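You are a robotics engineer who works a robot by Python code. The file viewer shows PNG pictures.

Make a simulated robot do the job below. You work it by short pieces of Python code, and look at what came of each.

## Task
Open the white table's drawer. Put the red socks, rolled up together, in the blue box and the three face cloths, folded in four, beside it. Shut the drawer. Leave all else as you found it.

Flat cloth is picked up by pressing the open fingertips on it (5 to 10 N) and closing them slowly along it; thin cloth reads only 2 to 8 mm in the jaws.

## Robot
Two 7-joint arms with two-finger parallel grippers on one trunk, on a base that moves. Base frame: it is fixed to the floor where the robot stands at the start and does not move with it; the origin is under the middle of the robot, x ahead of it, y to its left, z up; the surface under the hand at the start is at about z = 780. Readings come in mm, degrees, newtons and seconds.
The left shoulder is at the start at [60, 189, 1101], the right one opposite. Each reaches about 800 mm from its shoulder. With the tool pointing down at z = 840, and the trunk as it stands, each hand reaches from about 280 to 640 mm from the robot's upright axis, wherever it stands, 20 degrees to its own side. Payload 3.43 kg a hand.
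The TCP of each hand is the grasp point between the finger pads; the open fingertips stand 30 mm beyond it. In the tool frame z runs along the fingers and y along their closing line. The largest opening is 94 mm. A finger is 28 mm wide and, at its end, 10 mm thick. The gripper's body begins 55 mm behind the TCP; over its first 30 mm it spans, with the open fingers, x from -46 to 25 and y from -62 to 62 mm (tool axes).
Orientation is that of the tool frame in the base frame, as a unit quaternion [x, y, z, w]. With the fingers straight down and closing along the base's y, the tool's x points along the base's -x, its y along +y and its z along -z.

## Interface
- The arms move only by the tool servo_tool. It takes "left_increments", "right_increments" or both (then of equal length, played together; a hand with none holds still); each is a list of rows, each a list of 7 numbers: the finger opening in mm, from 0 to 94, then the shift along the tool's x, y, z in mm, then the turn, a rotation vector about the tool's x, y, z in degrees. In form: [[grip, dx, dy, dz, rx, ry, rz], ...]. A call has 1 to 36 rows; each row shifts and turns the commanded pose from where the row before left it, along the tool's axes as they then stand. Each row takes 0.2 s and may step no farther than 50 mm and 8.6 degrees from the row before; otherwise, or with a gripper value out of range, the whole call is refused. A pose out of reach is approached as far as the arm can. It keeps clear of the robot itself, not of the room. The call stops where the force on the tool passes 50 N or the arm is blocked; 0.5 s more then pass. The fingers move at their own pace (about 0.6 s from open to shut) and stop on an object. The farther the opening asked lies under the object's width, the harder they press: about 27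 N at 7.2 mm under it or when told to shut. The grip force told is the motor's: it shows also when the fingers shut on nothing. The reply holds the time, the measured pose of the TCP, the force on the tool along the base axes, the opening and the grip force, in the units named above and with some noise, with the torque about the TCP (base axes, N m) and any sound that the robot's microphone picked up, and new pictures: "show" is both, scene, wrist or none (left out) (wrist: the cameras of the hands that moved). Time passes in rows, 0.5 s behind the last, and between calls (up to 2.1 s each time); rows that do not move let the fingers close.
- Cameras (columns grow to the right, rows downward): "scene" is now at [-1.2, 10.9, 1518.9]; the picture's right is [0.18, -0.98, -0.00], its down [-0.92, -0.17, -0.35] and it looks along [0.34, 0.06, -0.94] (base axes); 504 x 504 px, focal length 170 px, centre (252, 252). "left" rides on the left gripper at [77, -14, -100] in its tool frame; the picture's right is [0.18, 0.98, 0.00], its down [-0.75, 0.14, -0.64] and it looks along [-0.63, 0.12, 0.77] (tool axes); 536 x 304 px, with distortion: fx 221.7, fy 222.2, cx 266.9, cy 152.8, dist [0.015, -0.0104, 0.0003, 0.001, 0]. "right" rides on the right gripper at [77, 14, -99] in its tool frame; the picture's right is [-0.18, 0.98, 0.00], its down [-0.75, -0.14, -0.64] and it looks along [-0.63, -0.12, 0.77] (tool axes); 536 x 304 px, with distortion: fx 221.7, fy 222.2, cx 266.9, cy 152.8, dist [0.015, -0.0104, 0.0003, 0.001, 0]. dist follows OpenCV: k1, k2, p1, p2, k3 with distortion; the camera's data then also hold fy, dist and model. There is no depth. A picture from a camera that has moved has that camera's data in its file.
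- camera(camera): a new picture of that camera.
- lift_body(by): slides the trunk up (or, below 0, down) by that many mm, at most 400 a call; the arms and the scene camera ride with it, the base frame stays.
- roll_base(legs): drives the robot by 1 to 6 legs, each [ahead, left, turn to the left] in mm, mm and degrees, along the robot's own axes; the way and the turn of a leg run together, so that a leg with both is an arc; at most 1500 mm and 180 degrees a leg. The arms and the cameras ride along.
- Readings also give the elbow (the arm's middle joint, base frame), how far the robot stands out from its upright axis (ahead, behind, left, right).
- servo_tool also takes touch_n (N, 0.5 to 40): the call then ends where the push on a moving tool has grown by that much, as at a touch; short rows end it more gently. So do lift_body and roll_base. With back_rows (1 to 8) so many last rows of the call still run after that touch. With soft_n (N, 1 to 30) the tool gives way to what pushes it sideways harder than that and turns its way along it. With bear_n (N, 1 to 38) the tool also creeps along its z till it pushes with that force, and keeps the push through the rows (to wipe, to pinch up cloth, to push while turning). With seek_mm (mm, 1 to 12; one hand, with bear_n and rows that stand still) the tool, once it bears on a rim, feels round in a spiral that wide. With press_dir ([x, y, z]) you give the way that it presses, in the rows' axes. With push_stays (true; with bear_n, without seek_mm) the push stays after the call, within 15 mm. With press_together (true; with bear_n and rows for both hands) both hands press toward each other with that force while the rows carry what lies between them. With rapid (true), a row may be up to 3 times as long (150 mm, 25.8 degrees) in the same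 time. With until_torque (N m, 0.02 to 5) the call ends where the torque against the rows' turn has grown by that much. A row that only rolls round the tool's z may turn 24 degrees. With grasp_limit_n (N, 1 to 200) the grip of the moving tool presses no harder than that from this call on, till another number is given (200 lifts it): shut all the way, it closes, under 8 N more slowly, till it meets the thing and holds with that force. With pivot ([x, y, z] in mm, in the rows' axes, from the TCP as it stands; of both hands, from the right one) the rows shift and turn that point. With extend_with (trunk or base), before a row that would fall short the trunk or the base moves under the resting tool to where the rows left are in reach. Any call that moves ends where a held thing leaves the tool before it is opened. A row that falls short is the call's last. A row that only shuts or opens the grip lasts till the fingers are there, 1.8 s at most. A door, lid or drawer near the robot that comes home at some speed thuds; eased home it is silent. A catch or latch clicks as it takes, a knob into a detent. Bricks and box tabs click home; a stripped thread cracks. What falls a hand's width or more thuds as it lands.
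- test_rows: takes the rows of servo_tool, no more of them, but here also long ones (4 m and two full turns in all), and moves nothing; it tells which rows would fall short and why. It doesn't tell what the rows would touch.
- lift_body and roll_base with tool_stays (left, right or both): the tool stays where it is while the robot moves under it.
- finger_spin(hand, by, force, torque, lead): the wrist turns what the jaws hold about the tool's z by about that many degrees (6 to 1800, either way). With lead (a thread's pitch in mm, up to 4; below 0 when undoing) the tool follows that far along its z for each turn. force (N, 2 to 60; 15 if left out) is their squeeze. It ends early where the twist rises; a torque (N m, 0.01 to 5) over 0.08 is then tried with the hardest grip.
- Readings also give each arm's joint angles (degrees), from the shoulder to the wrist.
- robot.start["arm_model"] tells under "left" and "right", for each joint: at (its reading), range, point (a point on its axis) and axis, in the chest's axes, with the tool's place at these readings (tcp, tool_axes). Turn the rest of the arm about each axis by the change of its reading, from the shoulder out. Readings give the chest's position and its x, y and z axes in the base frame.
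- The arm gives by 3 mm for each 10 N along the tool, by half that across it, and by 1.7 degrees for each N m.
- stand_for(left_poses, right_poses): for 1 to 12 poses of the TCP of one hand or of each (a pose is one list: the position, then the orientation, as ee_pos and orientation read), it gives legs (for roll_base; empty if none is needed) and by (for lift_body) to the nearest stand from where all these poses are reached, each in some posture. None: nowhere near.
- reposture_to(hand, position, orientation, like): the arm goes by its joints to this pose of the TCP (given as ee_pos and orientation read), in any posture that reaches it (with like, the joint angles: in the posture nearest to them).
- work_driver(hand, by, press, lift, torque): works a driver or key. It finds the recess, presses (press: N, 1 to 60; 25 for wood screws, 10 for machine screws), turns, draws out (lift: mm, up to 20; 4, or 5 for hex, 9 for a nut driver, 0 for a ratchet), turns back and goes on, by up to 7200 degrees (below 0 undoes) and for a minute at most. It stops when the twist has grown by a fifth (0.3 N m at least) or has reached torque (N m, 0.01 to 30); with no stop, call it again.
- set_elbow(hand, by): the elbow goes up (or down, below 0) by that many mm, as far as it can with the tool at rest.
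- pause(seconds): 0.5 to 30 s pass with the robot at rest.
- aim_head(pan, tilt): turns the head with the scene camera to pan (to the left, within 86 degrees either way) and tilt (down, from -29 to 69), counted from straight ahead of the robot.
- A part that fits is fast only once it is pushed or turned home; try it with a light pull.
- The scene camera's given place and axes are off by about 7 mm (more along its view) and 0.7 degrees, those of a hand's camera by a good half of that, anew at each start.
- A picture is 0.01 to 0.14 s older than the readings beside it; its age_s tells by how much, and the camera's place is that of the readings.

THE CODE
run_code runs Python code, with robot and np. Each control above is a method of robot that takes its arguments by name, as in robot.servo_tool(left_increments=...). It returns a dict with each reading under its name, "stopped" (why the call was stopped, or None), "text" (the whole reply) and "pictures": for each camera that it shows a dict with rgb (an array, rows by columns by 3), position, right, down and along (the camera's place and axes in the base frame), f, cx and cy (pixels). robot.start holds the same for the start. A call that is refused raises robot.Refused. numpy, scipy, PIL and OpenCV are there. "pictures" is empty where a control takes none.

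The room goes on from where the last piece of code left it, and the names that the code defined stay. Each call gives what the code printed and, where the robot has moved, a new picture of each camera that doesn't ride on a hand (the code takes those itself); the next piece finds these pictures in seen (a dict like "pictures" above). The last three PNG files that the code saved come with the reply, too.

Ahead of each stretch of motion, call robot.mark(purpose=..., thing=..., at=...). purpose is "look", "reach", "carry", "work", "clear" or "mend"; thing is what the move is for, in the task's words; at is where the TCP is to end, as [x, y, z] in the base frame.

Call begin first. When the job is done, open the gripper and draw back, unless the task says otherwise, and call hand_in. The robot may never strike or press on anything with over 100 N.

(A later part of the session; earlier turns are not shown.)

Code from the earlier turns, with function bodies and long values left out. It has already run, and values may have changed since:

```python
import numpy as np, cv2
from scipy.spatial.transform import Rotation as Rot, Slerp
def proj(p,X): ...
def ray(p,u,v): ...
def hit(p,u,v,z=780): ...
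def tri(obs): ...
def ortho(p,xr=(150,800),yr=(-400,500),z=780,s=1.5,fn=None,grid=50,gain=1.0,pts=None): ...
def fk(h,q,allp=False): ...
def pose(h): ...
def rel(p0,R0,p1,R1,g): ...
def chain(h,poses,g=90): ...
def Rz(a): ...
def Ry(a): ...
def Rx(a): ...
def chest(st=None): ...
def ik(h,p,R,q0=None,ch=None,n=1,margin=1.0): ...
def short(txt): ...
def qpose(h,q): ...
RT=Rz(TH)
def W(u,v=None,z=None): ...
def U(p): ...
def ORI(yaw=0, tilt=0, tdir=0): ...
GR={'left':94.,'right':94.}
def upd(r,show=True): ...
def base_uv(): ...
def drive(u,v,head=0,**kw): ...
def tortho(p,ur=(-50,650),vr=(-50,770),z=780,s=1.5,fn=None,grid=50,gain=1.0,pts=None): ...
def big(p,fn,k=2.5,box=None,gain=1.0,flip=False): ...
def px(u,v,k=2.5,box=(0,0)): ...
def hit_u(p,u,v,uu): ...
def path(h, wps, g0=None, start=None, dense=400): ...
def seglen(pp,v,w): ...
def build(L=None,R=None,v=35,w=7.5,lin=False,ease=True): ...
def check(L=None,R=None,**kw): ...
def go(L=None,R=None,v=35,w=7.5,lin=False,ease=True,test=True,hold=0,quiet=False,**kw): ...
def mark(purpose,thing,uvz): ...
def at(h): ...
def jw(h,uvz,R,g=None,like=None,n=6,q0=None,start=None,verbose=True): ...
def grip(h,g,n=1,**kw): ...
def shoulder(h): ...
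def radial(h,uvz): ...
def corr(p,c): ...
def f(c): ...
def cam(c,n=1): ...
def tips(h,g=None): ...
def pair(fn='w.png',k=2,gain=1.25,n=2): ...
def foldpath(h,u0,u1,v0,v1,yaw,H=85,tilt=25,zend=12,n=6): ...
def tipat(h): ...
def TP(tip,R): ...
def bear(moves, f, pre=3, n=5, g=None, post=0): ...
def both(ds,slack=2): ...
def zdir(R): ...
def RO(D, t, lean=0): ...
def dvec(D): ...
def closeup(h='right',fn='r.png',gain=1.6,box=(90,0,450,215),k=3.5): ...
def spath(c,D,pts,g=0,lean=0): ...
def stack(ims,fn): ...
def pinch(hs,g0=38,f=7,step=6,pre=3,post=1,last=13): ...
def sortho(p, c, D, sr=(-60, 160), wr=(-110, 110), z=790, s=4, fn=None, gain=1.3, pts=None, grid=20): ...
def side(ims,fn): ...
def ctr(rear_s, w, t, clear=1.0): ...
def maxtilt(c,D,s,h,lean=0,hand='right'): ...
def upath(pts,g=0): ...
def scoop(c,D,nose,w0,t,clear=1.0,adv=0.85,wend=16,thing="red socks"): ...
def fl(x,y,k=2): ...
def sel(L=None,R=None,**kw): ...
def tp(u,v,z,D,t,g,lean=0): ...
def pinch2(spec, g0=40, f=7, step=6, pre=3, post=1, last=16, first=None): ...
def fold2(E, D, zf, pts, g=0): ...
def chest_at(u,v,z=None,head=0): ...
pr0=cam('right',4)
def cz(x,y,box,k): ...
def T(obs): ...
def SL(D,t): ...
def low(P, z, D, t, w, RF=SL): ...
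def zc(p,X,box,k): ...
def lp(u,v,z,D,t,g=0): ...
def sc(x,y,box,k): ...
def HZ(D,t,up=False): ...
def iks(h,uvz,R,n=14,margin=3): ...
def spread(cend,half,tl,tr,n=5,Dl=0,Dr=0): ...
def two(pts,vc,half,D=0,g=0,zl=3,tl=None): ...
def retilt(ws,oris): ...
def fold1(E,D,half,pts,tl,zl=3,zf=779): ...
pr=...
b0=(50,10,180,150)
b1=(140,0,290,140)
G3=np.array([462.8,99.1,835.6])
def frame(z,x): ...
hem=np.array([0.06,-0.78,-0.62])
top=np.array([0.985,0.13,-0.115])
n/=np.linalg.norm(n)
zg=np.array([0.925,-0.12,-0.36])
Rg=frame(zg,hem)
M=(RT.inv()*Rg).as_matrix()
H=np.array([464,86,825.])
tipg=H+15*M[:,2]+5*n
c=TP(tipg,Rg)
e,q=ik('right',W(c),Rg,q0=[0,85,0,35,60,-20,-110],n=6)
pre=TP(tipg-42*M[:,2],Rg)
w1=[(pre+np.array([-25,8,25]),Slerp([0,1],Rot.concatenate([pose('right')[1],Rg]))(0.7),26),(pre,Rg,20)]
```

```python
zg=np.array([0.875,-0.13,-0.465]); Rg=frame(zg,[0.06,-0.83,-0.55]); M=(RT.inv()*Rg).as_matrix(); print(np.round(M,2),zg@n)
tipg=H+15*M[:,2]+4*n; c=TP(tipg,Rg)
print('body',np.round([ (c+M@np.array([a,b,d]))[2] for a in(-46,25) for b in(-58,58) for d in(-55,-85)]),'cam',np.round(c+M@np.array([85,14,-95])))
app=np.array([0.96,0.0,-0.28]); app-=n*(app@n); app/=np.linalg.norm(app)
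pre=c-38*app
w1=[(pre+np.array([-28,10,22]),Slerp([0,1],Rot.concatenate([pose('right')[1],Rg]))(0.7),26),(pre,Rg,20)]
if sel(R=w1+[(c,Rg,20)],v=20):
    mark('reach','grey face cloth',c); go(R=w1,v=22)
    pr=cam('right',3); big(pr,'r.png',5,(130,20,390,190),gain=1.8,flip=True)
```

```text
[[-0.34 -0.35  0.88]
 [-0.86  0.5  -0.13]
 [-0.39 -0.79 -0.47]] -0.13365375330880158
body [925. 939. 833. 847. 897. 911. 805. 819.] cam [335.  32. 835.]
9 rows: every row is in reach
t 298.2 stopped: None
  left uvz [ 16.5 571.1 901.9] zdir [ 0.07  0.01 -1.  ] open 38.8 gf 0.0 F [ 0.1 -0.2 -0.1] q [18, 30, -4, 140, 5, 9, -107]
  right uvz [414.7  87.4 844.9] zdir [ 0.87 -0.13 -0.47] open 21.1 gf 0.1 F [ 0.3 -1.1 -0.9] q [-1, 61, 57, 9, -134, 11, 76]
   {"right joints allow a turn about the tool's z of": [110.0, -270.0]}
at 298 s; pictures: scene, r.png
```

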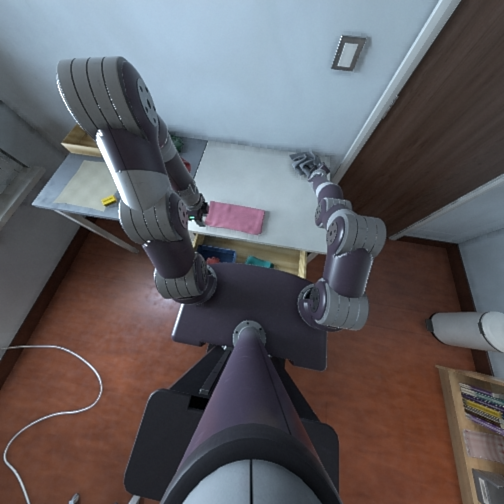

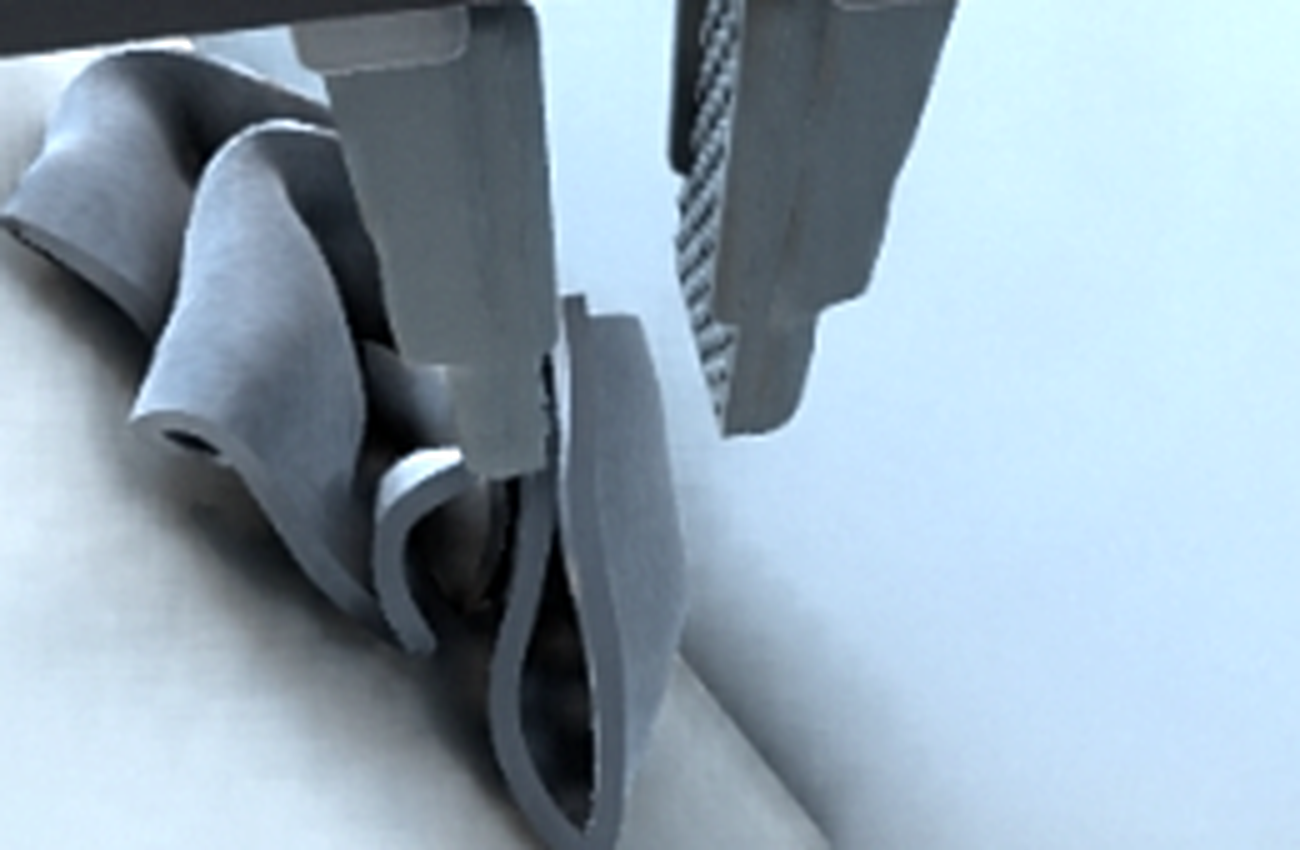

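```python
b2=(130,20,390,190)
X,e=T([(pr0,*cz(493,400,b0,6)),(pr,*cz(573,295,b2,5))]); print(X,e,zc(pr,G3,b2,5))
X2,e=T([(pr0,*cz(472,492,b0,6)),(pr,*cz(540,480,b2,5))]); print('under',X2,e)
p,R=pose('right')
for nm,Y in (('G3',X),('under',X2),('hem',[464,78.5,818.6])): print(nm,np.round(R.inv().apply(W(Y)-p),1))
print('app in tool',np.round((RT.inv()*R).inv().apply(app*38),1))
```

```text
[472.  103.  828.6] [[2.1, 1.5], [-2.8, -1.6]] [616. 280.]
under [496.1  92.  797.6] [[0.9, 0.8], [-1.3, -0.9]]
G3 [-26.4   0.5  55.6]
under [-13.1  11.1  92.7]
hem [ 1.1 -1.  56.6]
app in tool [-7.9 -6.4 36.6]
at 298 s; pictures: none, as the robot has not moved
```

```python
def intool(h,pic,uv,zt):
    p,R=pose(h); o=R.inv().apply(np.array(pic['position'])-p); d=R.inv().apply(ray(pic,*uv)); return np.round(o+d*(zt-o[2])/d[2],1)
print('G3 earlier',np.round(R.inv().apply(W(G3)-p),1))
for xy,zt in (((573,295),46),((578,380),50),((578,490),55),((590,570),59),((540,480),66)): print(xy,intool('right',pr,cz(*xy,b2,5),zt))
print('lower tip corner',intool('right',pr,cz(545,470,b2,5),30),'upper',intool('right',pr,cz(725,437,b2,5),30))
```

```text
G3 earlier [-22.7  -3.7  44.8]
(573, 295) [-22.    3.3  46. ]
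(578, 380) [-9.1  4.8 50. ]
(578, 490) [ 6.2  7.5 55. ]
(590, 570) [16.7  7.6 59. ]
(540, 480) [-1.6 12.6 66. ]
lower tip corner [14.2 12.4 30. ] upper [ 14.  -10.9  30. ]
at 298 s; pictures: none, as the robot has not moved
```

```python
rows=[[21,-6,-1.4,6,0,0,0],[21,-4,-1,10,0,0,0],[21,0,0,9,0,0,0],[21,0,-0.5,8,0,0,0]]
print(robot.test_rows(right_increments=rows)['text'][:200])
upd(robot.servo_tool(right_increments=rows)); GR['right']=21
pr=cam('right',2); big(pr,'r.png',5,(130,20,390,190),gain=1.8,flip=True)
```

```text
every row is in reach
t 299.4 stopped: None
  left uvz [ 16.8 571.  901.8] zdir [ 0.07  0.01 -1.  ] open 38.8 gf 0.0 F [ 0.3 -0.2 -0.1] q [18, 30, -4, 140, 5, 9, -107]
  right uvz [447.9  90.3 835.3] zdir [ 0.87 -0.13 -0.47] open 21.1 gf 0.1 F [-0.2 -1.  -0.5] q [-1, 75, 34, 16, -128, 10, 69]
   {"right joints allow a turn about the tool's z of": [140.0, -260.0]}
at 299 s; pictures: scene, r.png
```

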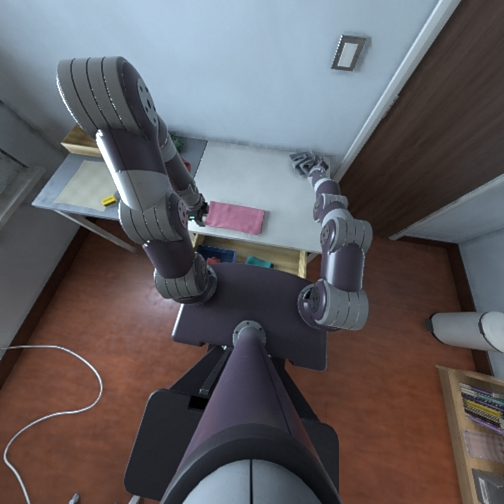

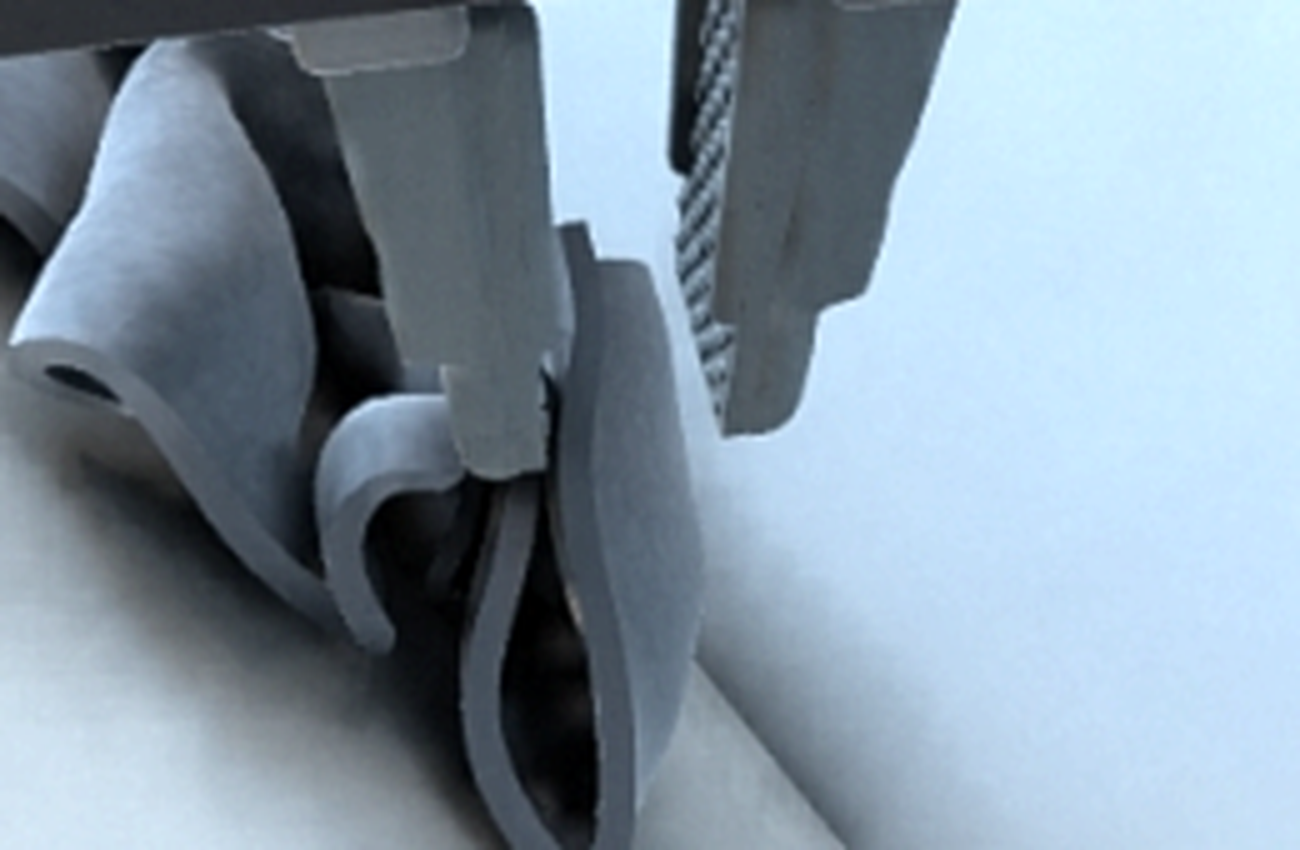

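```python
p2,R2=pose('right'); o1=R.inv().apply(np.array(pr['position'])-p2)*0+R2.inv().apply(np.array(pr['position'])-p2)
oa=R2.inv().apply(p+R.apply(o1)-p2); xa=R2.inv().apply(p+R.apply([-22,3.3,46])-p2); da=(xa-oa)/np.linalg.norm(xa-oa)
db=R2.inv().apply(ray(pr,*cz(573,222,b2,5)))
A=np.c_[da,-db]; t=np.linalg.lstsq(A,o1-oa,rcond=None)[0]; print('corner in tool',np.round(oa+da*t[0],1),np.round(o1+db*t[1],1))
```

```text
corner in tool [-20.8   4.9  25.9] [-20.5   2.9  25.9]
at 299 s; pictures: none, as the robot has not moved
```

```python
rows=[[21,-2,-0.3,8,0,0,0],[21,-2,-0.5,8,0,0,0],[21,0,0,0,0,0,0],[10,0,2,0,0,0,0],[0,0,0,0,0,0,0],[0,0,0,0,0,0,0]]
t=robot.test_rows(right_increments=rows)['text']; print(t[:400])
if 'every row' in t:
    upd(robot.servo_tool(right_increments=rows)); GR['right']=0
    pr=cam('right',2); big(pr,'r.png',5,(130,20,390,190),gain=1.8,flip=True)
```

```text
every row is in reach
t 301.9 stopped: None
  left uvz [ 16.7 571.1 901.9] zdir [ 0.07  0.01 -1.  ] open 38.8 gf 0.0 F [ 0.2 -0.1  0. ] q [18, 30, -4, 140, 5, 9, -107]
  right uvz [462.5  91.9 829.1] zdir [ 0.88 -0.13 -0.46] open 3.1 gf 27.4 F [-0.3 -0.9 -0.8] q [-1, 84, 19, 20, -123, 10, 65]
   {"right joints allow a turn about the tool's z of": [160.0, -250.0]}
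at 302 s; pictures: scene, r.png
```

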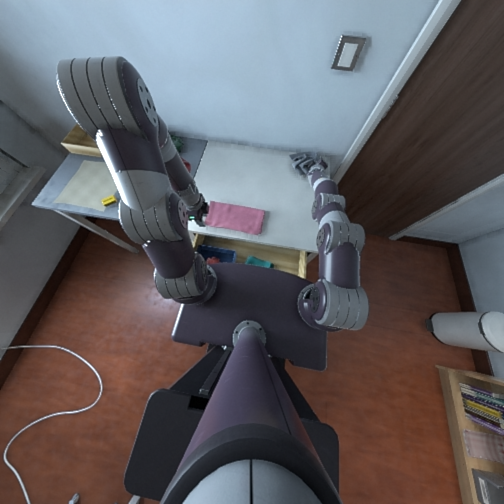

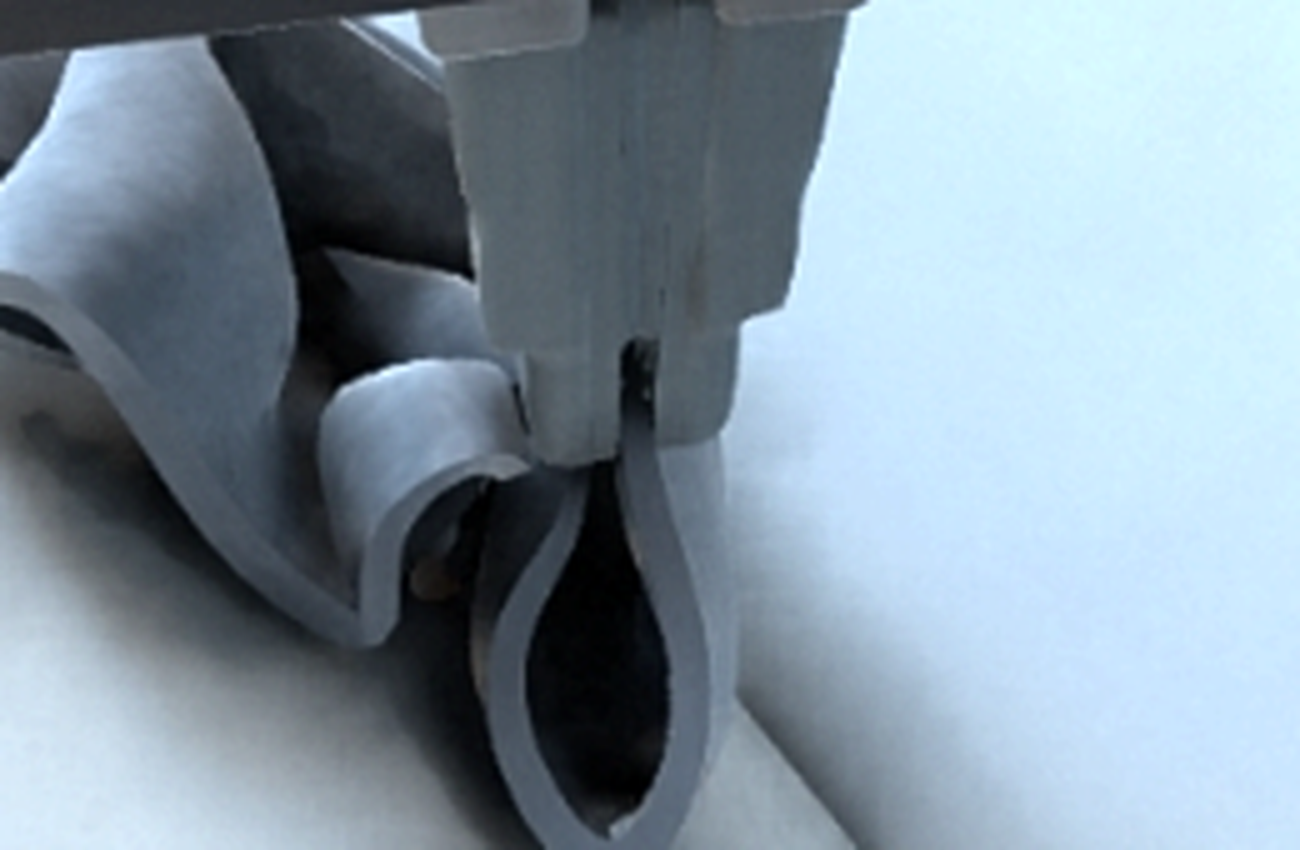

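```python
Rh=SL(3,44)
wr=jw('right',TP((255,195,1165),Rh),Rh,0,like=[-10,8,5,99,10,24,80],n=7)
print([np.round(np.array(w[0])+30*(RT.inv()*w[1]).apply([0,0,1])).astype(int).tolist() for w in wr])
print([np.round((RT.inv()*w[1]).apply([0,0,1]),2).tolist() for w in wr])
print([np.round(np.array(w[0])+(RT.inv()*w[1]).apply([85,14,-95])).tolist() for w in wr])
sel(R=wr,v=30)
```

```text
right ik err 0.0 [-13, 9, 6, 95, -15, 26, 110]
[[497, 96, 886], [489, 105, 953], [466, 117, 1012], [429, 131, 1064], [380, 149, 1106], [321, 171, 1139], [255, 195, 1165]]
[[0.87, -0.16, -0.46], [0.86, -0.19, -0.48], [0.84, -0.2, -0.51], [0.81, -0.18, -0.56], [0.77, -0.14, -0.62], [0.73, -0.07, -0.68], [0.69, 0.04, -0.72]]
[[347.0, 75.0, 880.0], [339.0, 118.0, 939.0], [322.0, 162.0, 1003.0], [296.0, 204.0, 1071.0], [262.0, 238.0, 1140.0], [221.0, 263.0, 1206.0], [174.0, 276.0, 1265.0]]
21 rows: every row is in reach
at 302 s; pictures: scene
```

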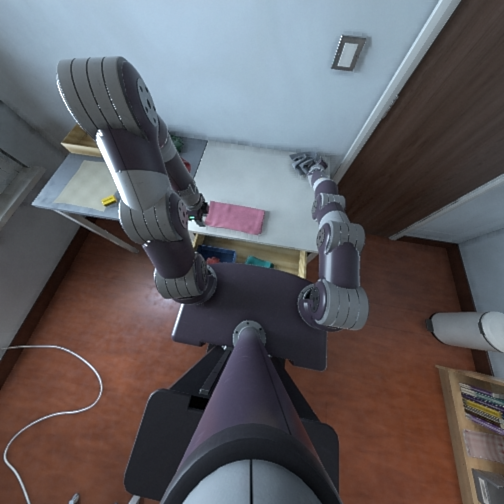

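```python
wr=jw('right',TP((262,195,1158),Rh),Rh,0,like=[-10,8,5,99,10,24,80],n=7)
Rq=HZ(-8,78)
wl=jw('left',TP((128,205,945),Rq),Rq,50,like=[-57,20,60,80,56,-62,-21],n=7)
tl_=[np.array(w[0])+30*(RT.inv()*w[1]).apply([0,0,1]) for w in wl]
print(np.round(tl_).astype(int).tolist())
sel(L=wl,R=wr,v=28)
```

```text
right ik err 0.0 [-12, 11, 7, 95, -15, 25, 110]
left ik err 0.0 [-56, 14, 66, 86, 52, -69, -11]
[[84, 530, 869], [136, 477, 871], [171, 418, 879], [187, 357, 892], [185, 298, 907], [164, 246, 926], [128, 205, 945]]
21 rows: every row is in reach
at 302 s; pictures: scene
```

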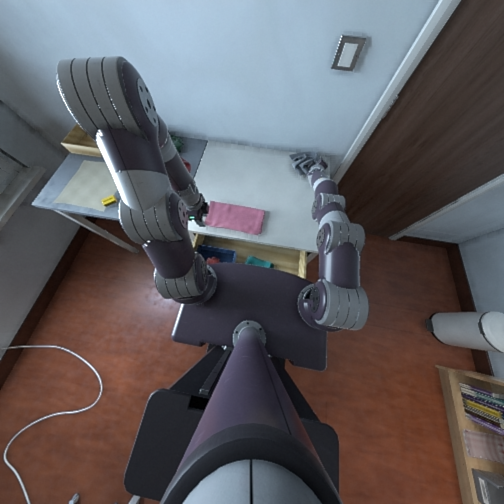

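```python
mark('carry','grey face cloth',wr[-1][0]); go(L=wl,R=wr,v=26,w=6.5,hold=4)
ps=cam('scene',1); big(ps,'s.png',8,(260,100,380,230),gain=1.15)
pl,pr=pair(n=1,gain=1.4)
```

```text
t 308.3 stopped: None
  left uvz [100.  209.5 951.6] zdir [ 0.97 -0.14 -0.21] open 50.7 gf 0.1 F [-1.2  1.1 -0.5] q [-56, 30, 38, 106, 49, -75, -4]
  right uvz [ 241.6  194.9 1179.1] zdir [ 0.69  0.04 -0.72] open 2.7 gf 27.0 F [ 0.1 -0.8 -0.8] q [-13, 13, 2, 97, -15, 25, 110]
   {"left joints allow a turn about the tool's z of": [170.0, -190.0], "right joints allow a turn about the tool's z of": [60.0, -280.0]}
at 310 s; pictures: scene, s.png, w.png
```

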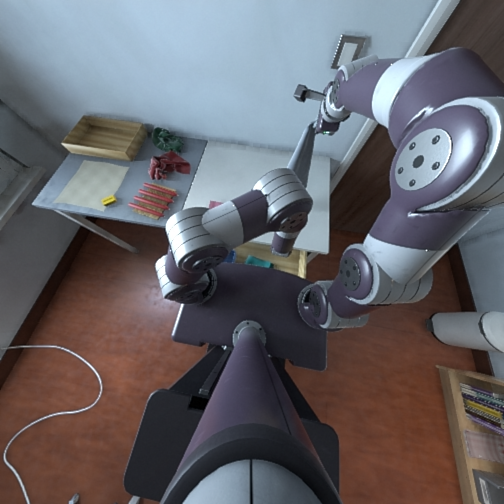

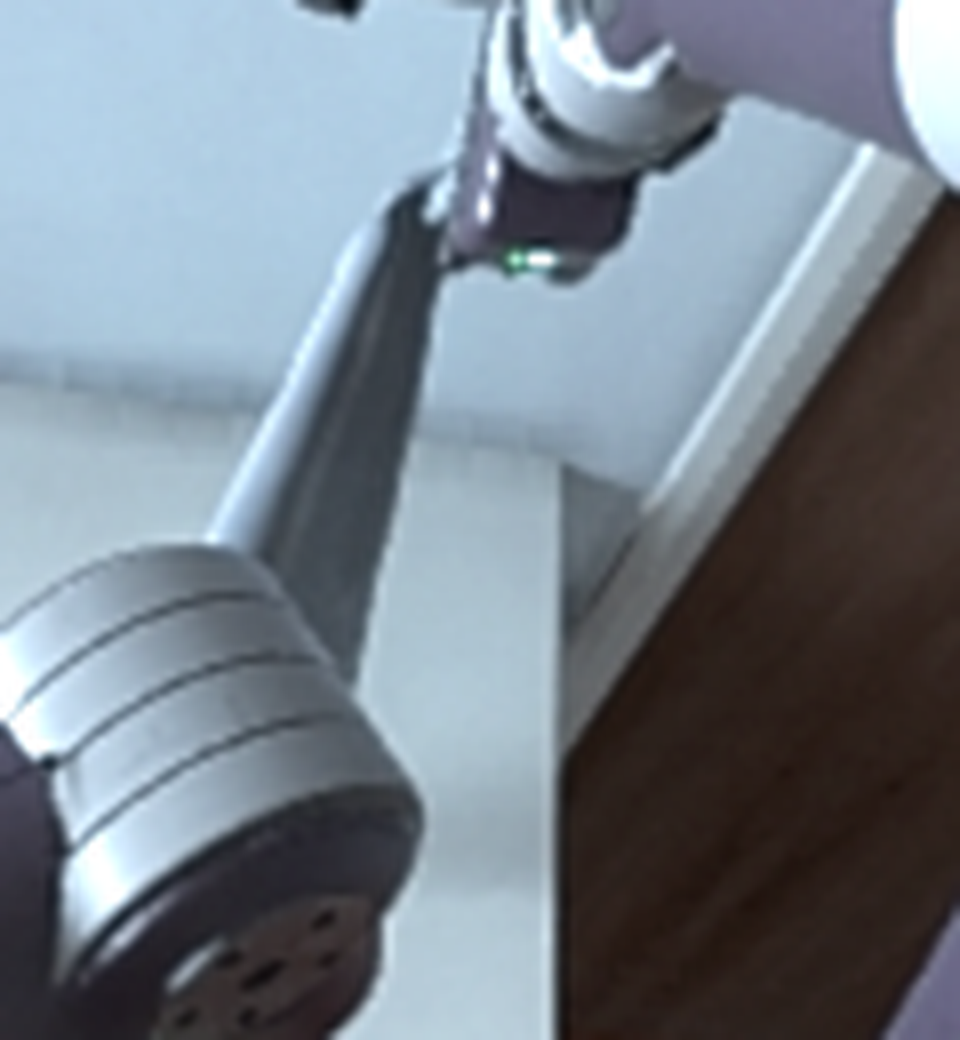

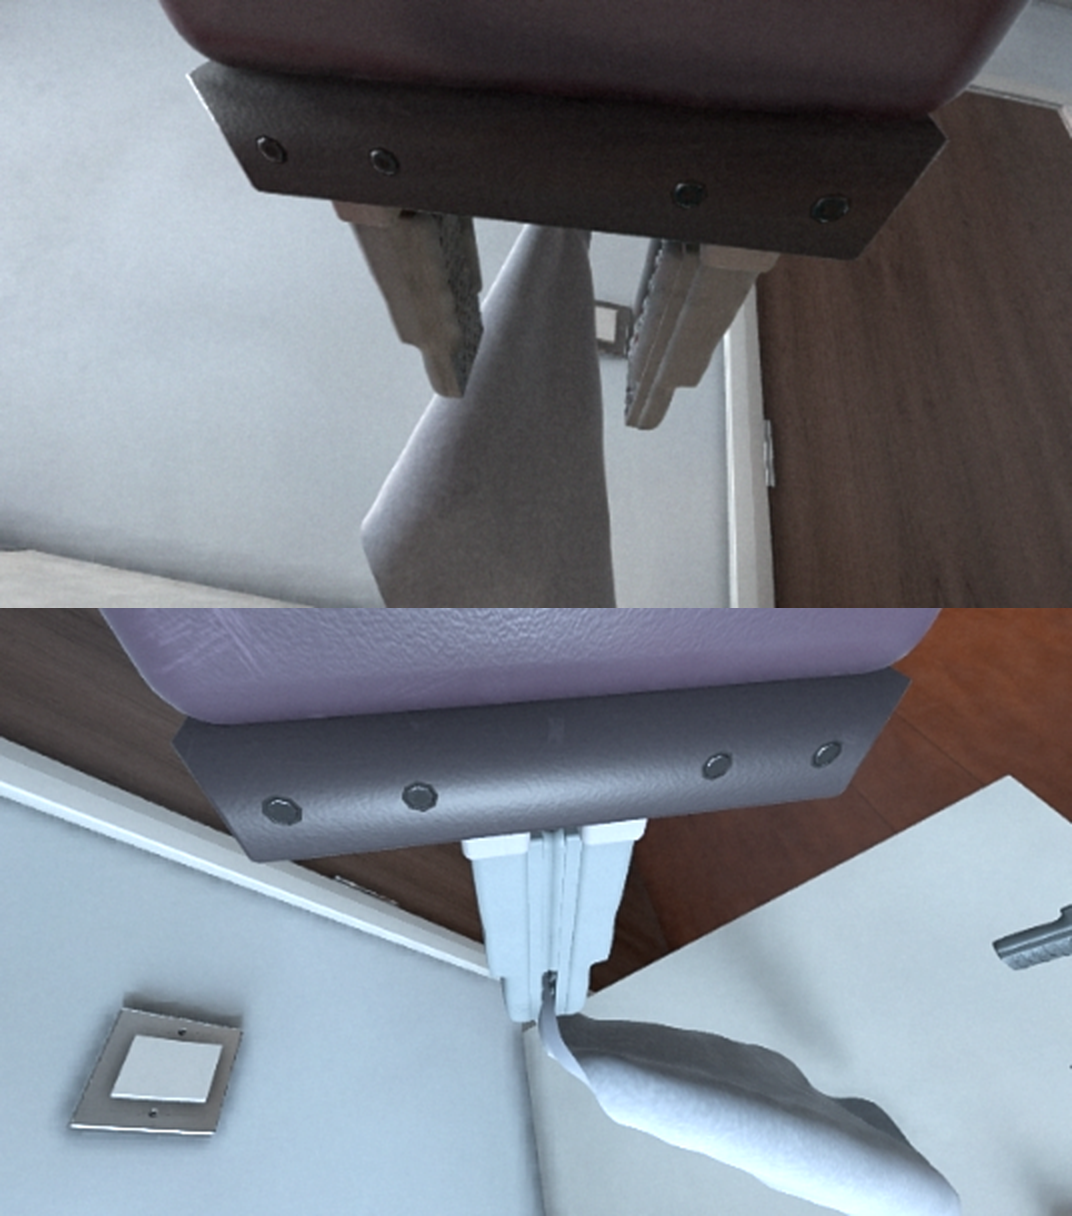

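```python
mark('work','grey face cloth',at('right'))
n_=10; wt=np.array([0.4,0.85]+[1]*(n_-4)+[0.85,0.4]); wt=wt/wt.sum()
rows=[[0,0,0,0,0,0,float(-110*w)] for w in wt]+[[0,0,0,0,0,0,0]]*4
print(robot.test_rows(right_increments=rows)['text'][:200])
upd(robot.servo_tool(right_increments=rows))
ps=cam('scene',1); big(ps,'s.png',8,(260,100,380,230),gain=1.15)
pl,pr=pair(n=1,gain=1.4)
```

```text
every row is in reach
t 314.1 stopped: None
  left uvz [ 99.9 209.4 951.6] zdir [ 0.97 -0.14 -0.21] open 50.7 gf 0.0 F [-1.5  1.  -0.4] q [-56, 30, 38, 106, 49, -75, -4]
  right uvz [ 241.9  195.3 1179.4] zdir [ 0.69  0.03 -0.72] open 2.7 gf 26.6 F [ 0.2 -0.7 -0.9] q [-13, 14, 0, 98, -16, 25, 1]
   {"right joints allow a turn about the tool's z of": [170.0, -170.0]}
at 316 s; pictures: scene, s.png, w.png
```

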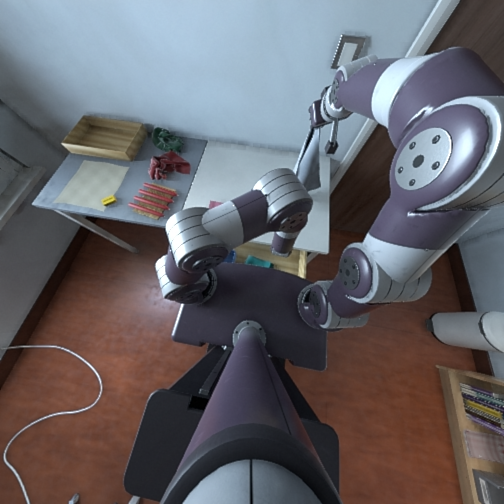

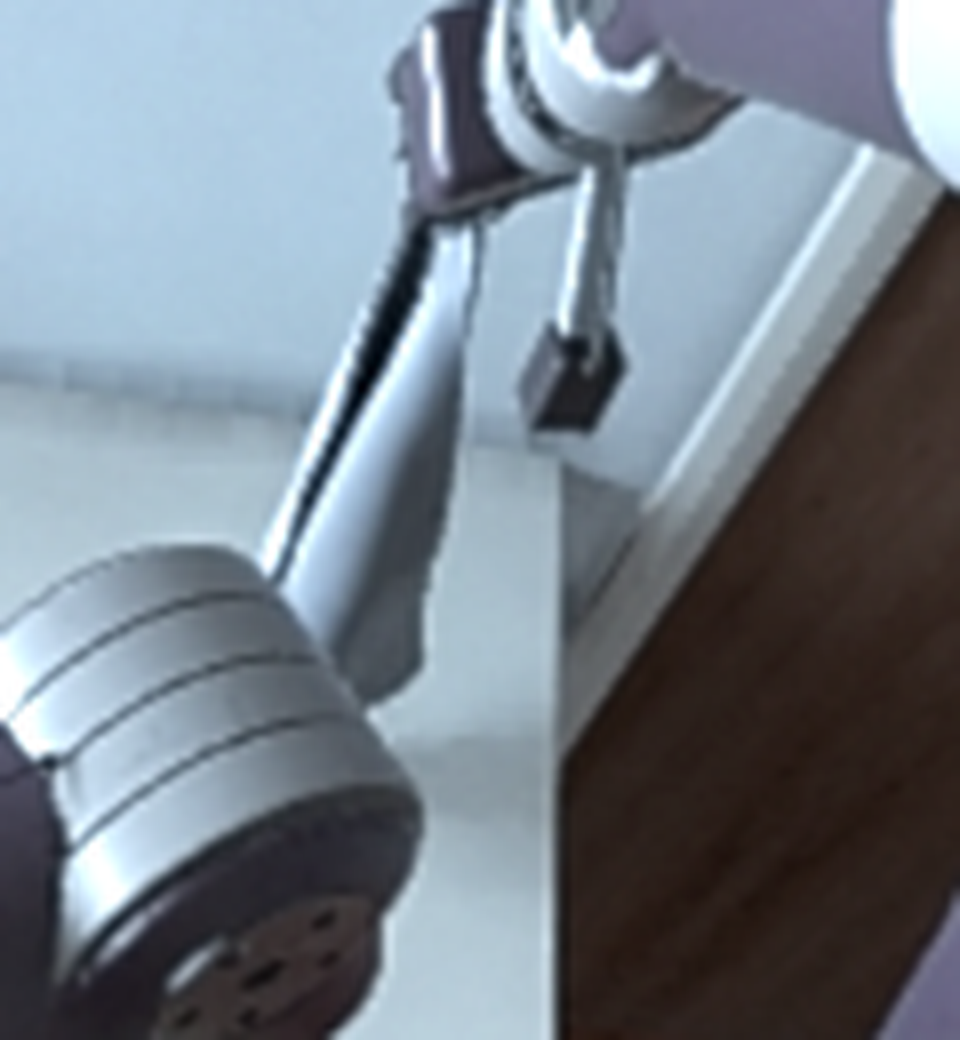

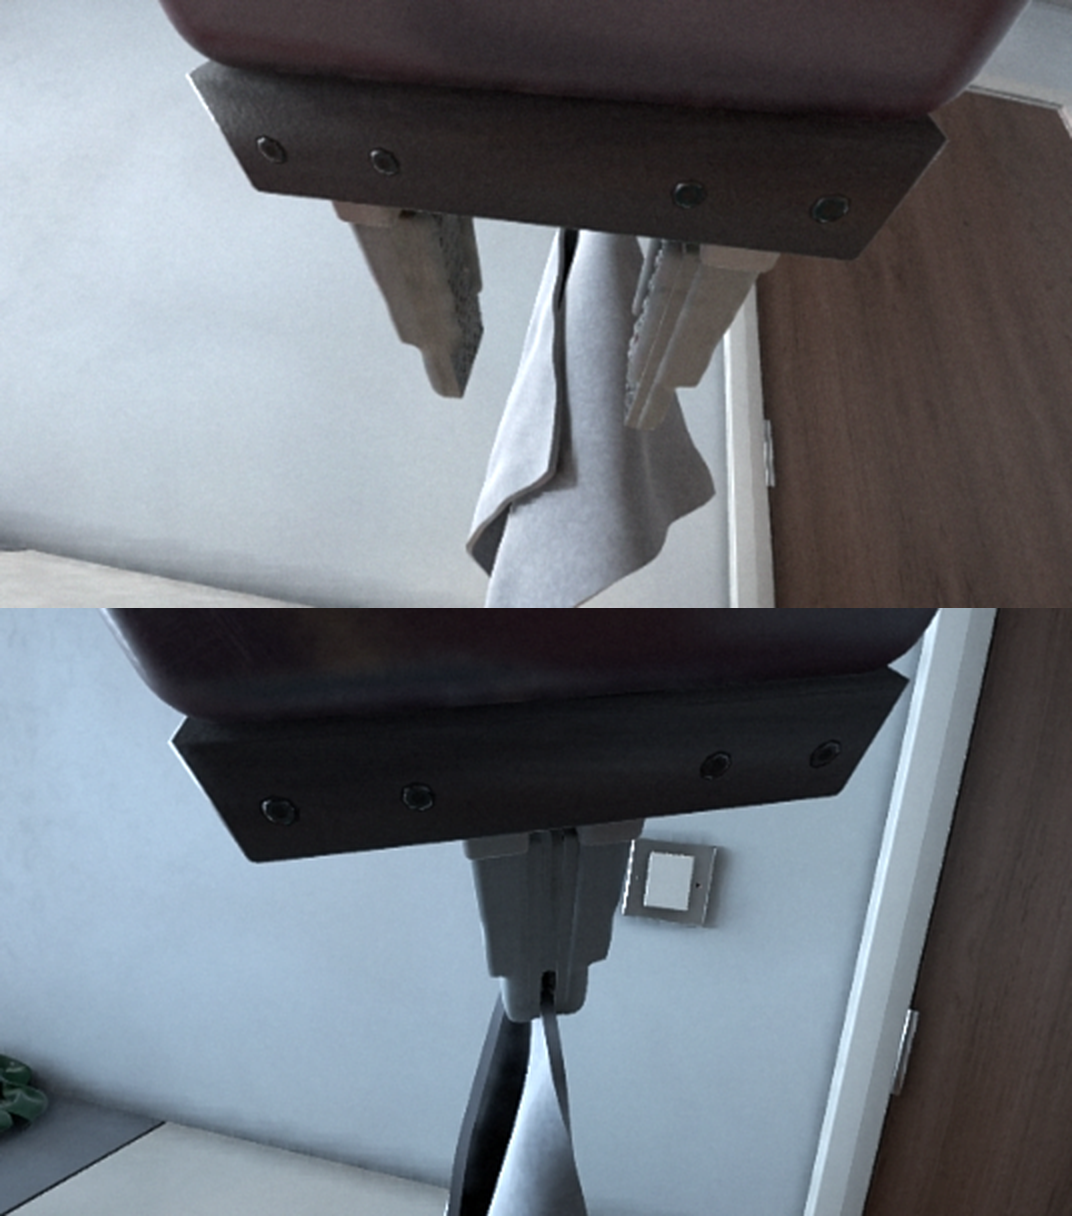

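```python
ps=cam('scene',2); pl=cam('left',2); pr=cam('right',1)
bs=(270,120,340,200); bl=(160,0,330,200)
a=big(ps,'_a.jpg',11,bs,gain=1.25); b=big(pl,'_b.jpg',4.4,bl,gain=1.6,flip=True); side([a,b],'z.png')
print(U(pl['position']))
```

```text
[-14.7338415  212.16006673 897.2       ]
at 320 s; pictures: z.png
```

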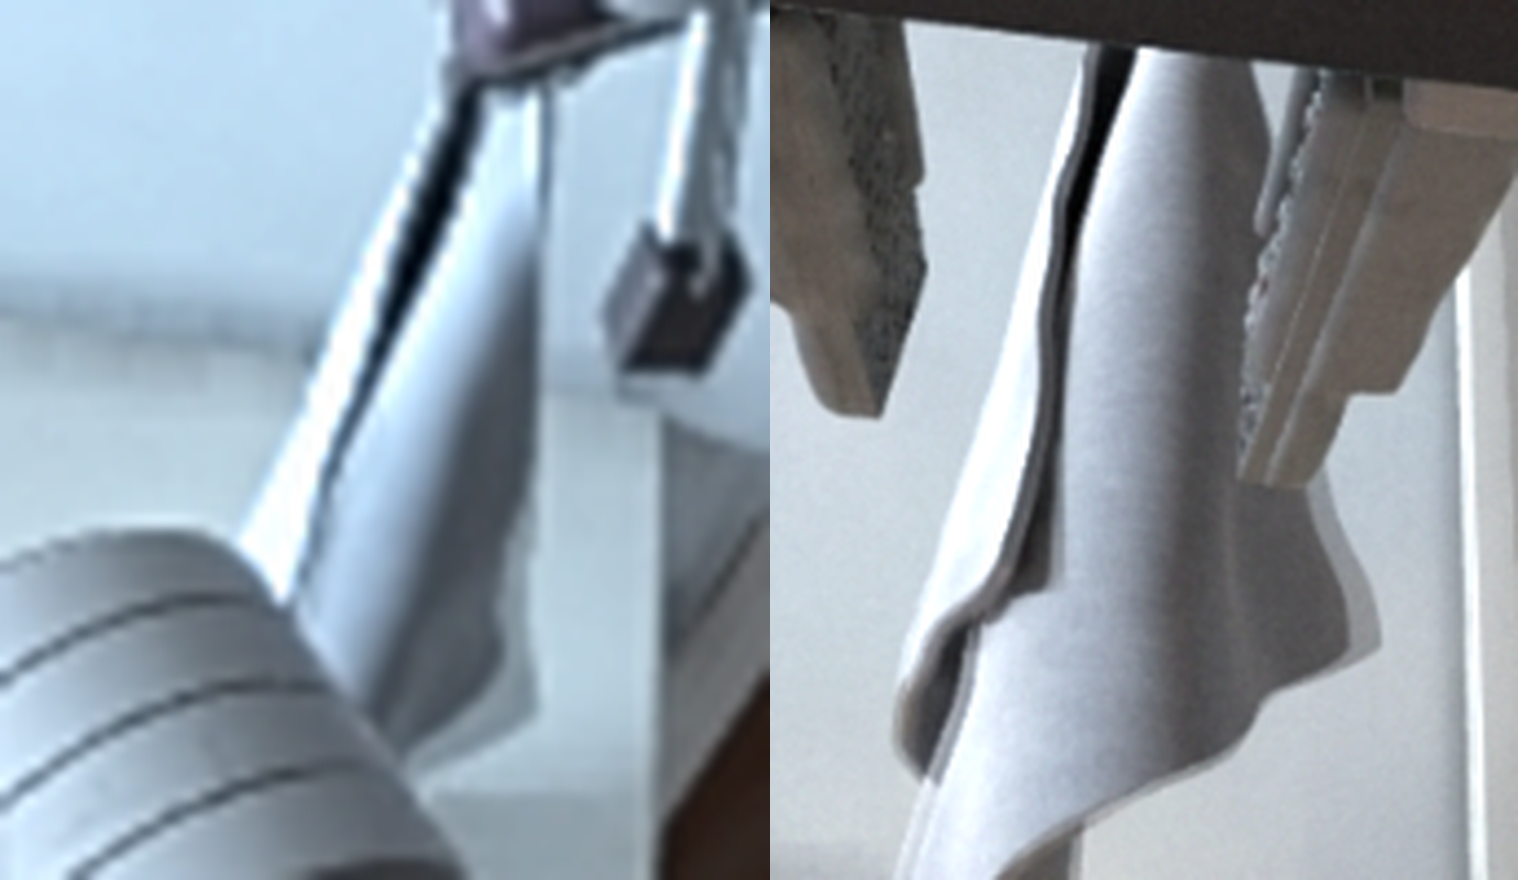

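```python
n_=12; wt=np.array([0.3,0.6,0.9]+[1]*(n_-6)+[0.9,0.6,0.3]); wt=wt/wt.sum()
rows=[[0,0,0,0,0,0,float(95*w)] for w in wt]+[[0,0,0,0,0,0,0]]*3
upd(robot.servo_tool(right_increments=rows))
ps=cam('scene',1); big(ps,'s.png',8,(260,100,380,230),gain=1.15)
pl,pr=pair(n=1,gain=1.4)
```

```text
t 325.4 stopped: None
  left uvz [100.  209.5 951.5] zdir [ 0.97 -0.14 -0.21] open 50.7 gf 0.0 F [-1.2  0.8 -0.3] q [-56, 30, 38, 106, 49, -75, -4]
  right uvz [ 241.9  195.  1179.1] zdir [ 0.69  0.03 -0.72] open 2.7 gf 27.0 F [ 0.1 -0.6 -0.9] q [-13, 12, 4, 96, -16, 26, 96]
   {"right joints allow a turn about the tool's z of": [70.0, -270.0]}
at 327 s; pictures: scene, s.png, w.png
```

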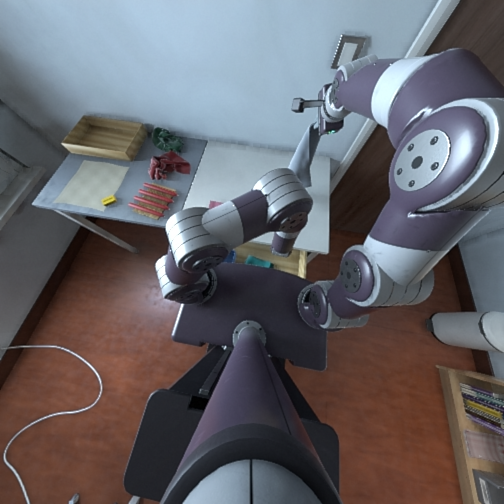

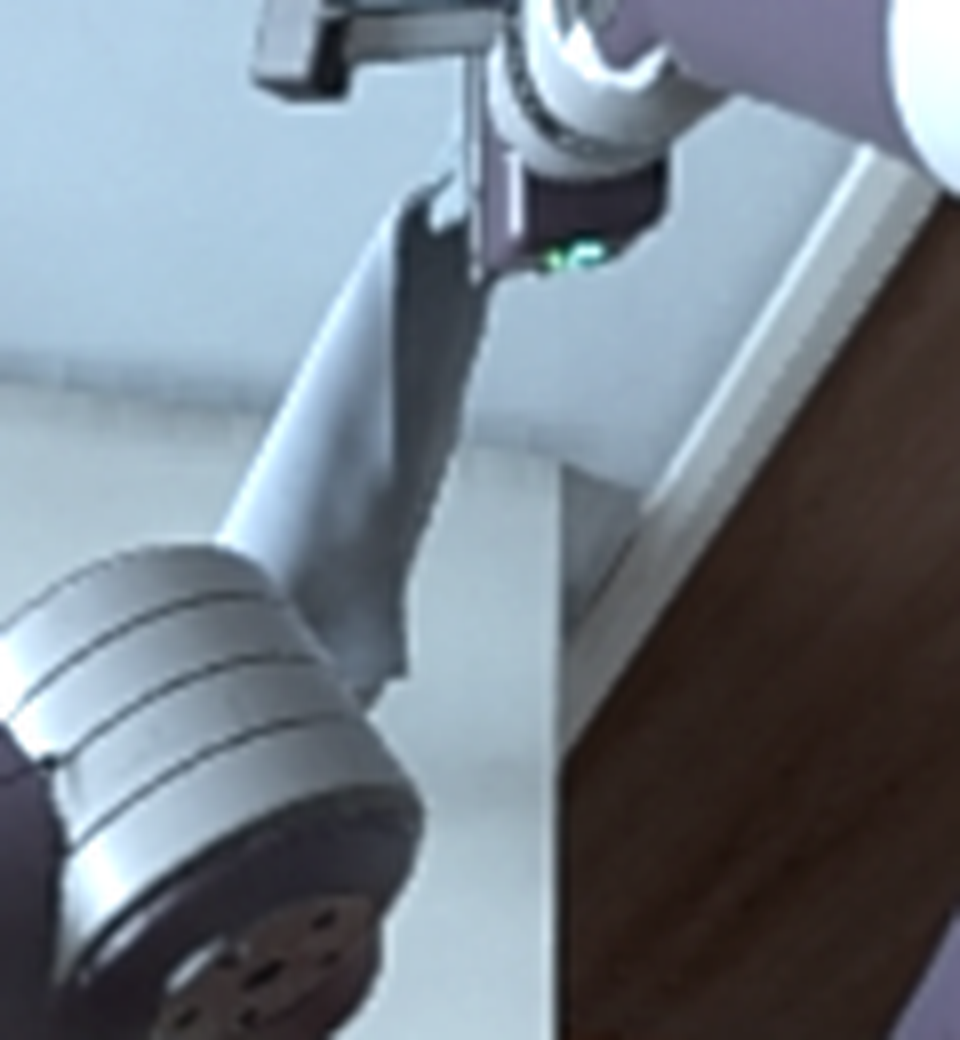

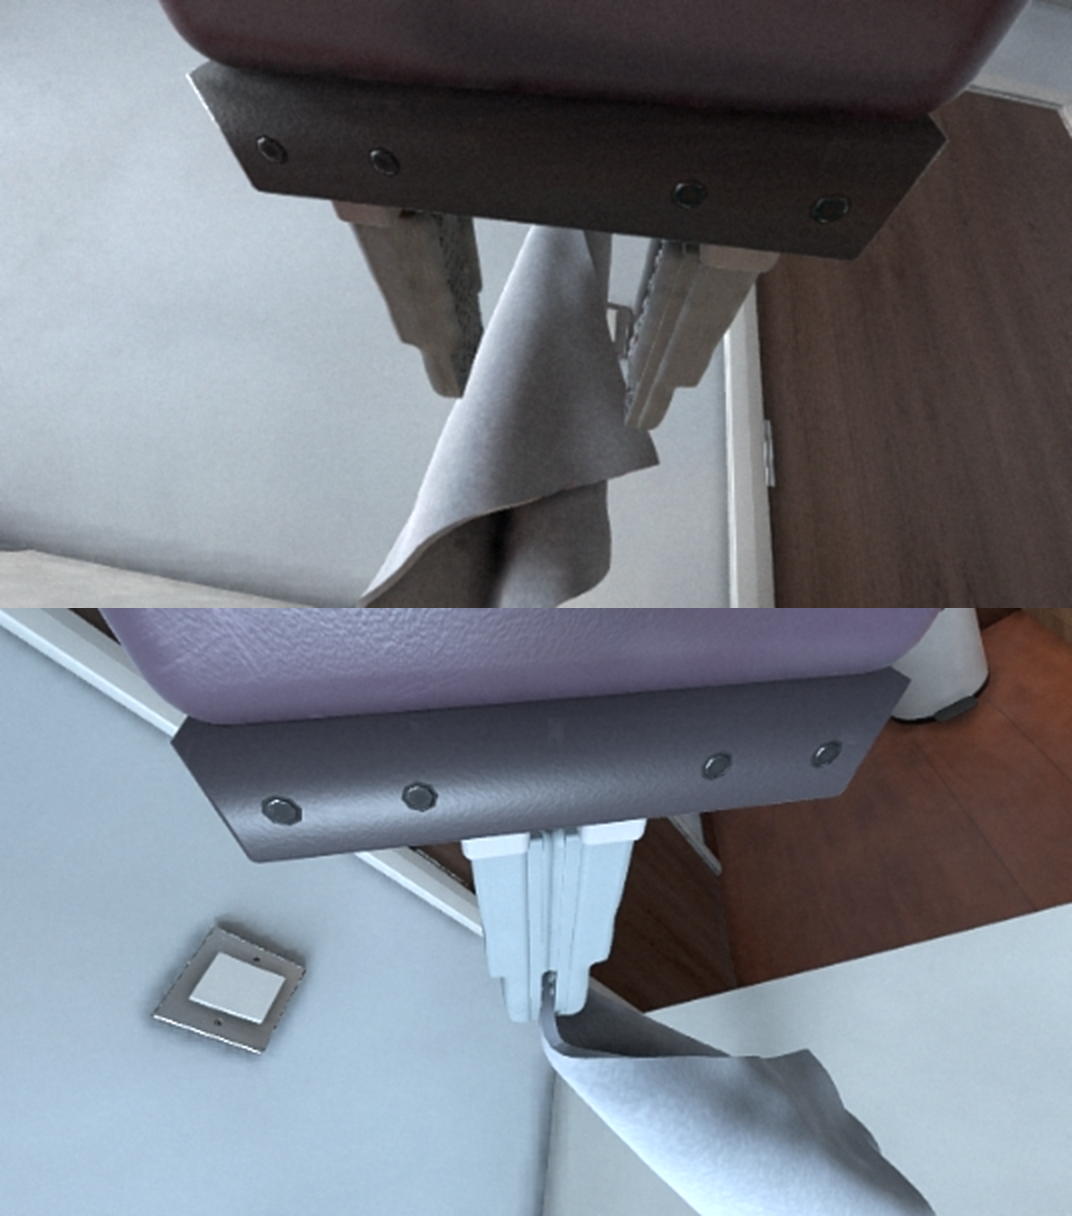

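```python
pl=cam('left',1); pr=cam('right',1)
bl=(160,0,370,200); br=(40,0,290,130)
a=big(pl,'_a.jpg',4,bl,gain=1.6,flip=True); b=big(pr,'_b.jpg',4,br,gain=1.2,flip=True); stack([a,b],'z.png')
```

```text
at 330 s; pictures: z.png
```

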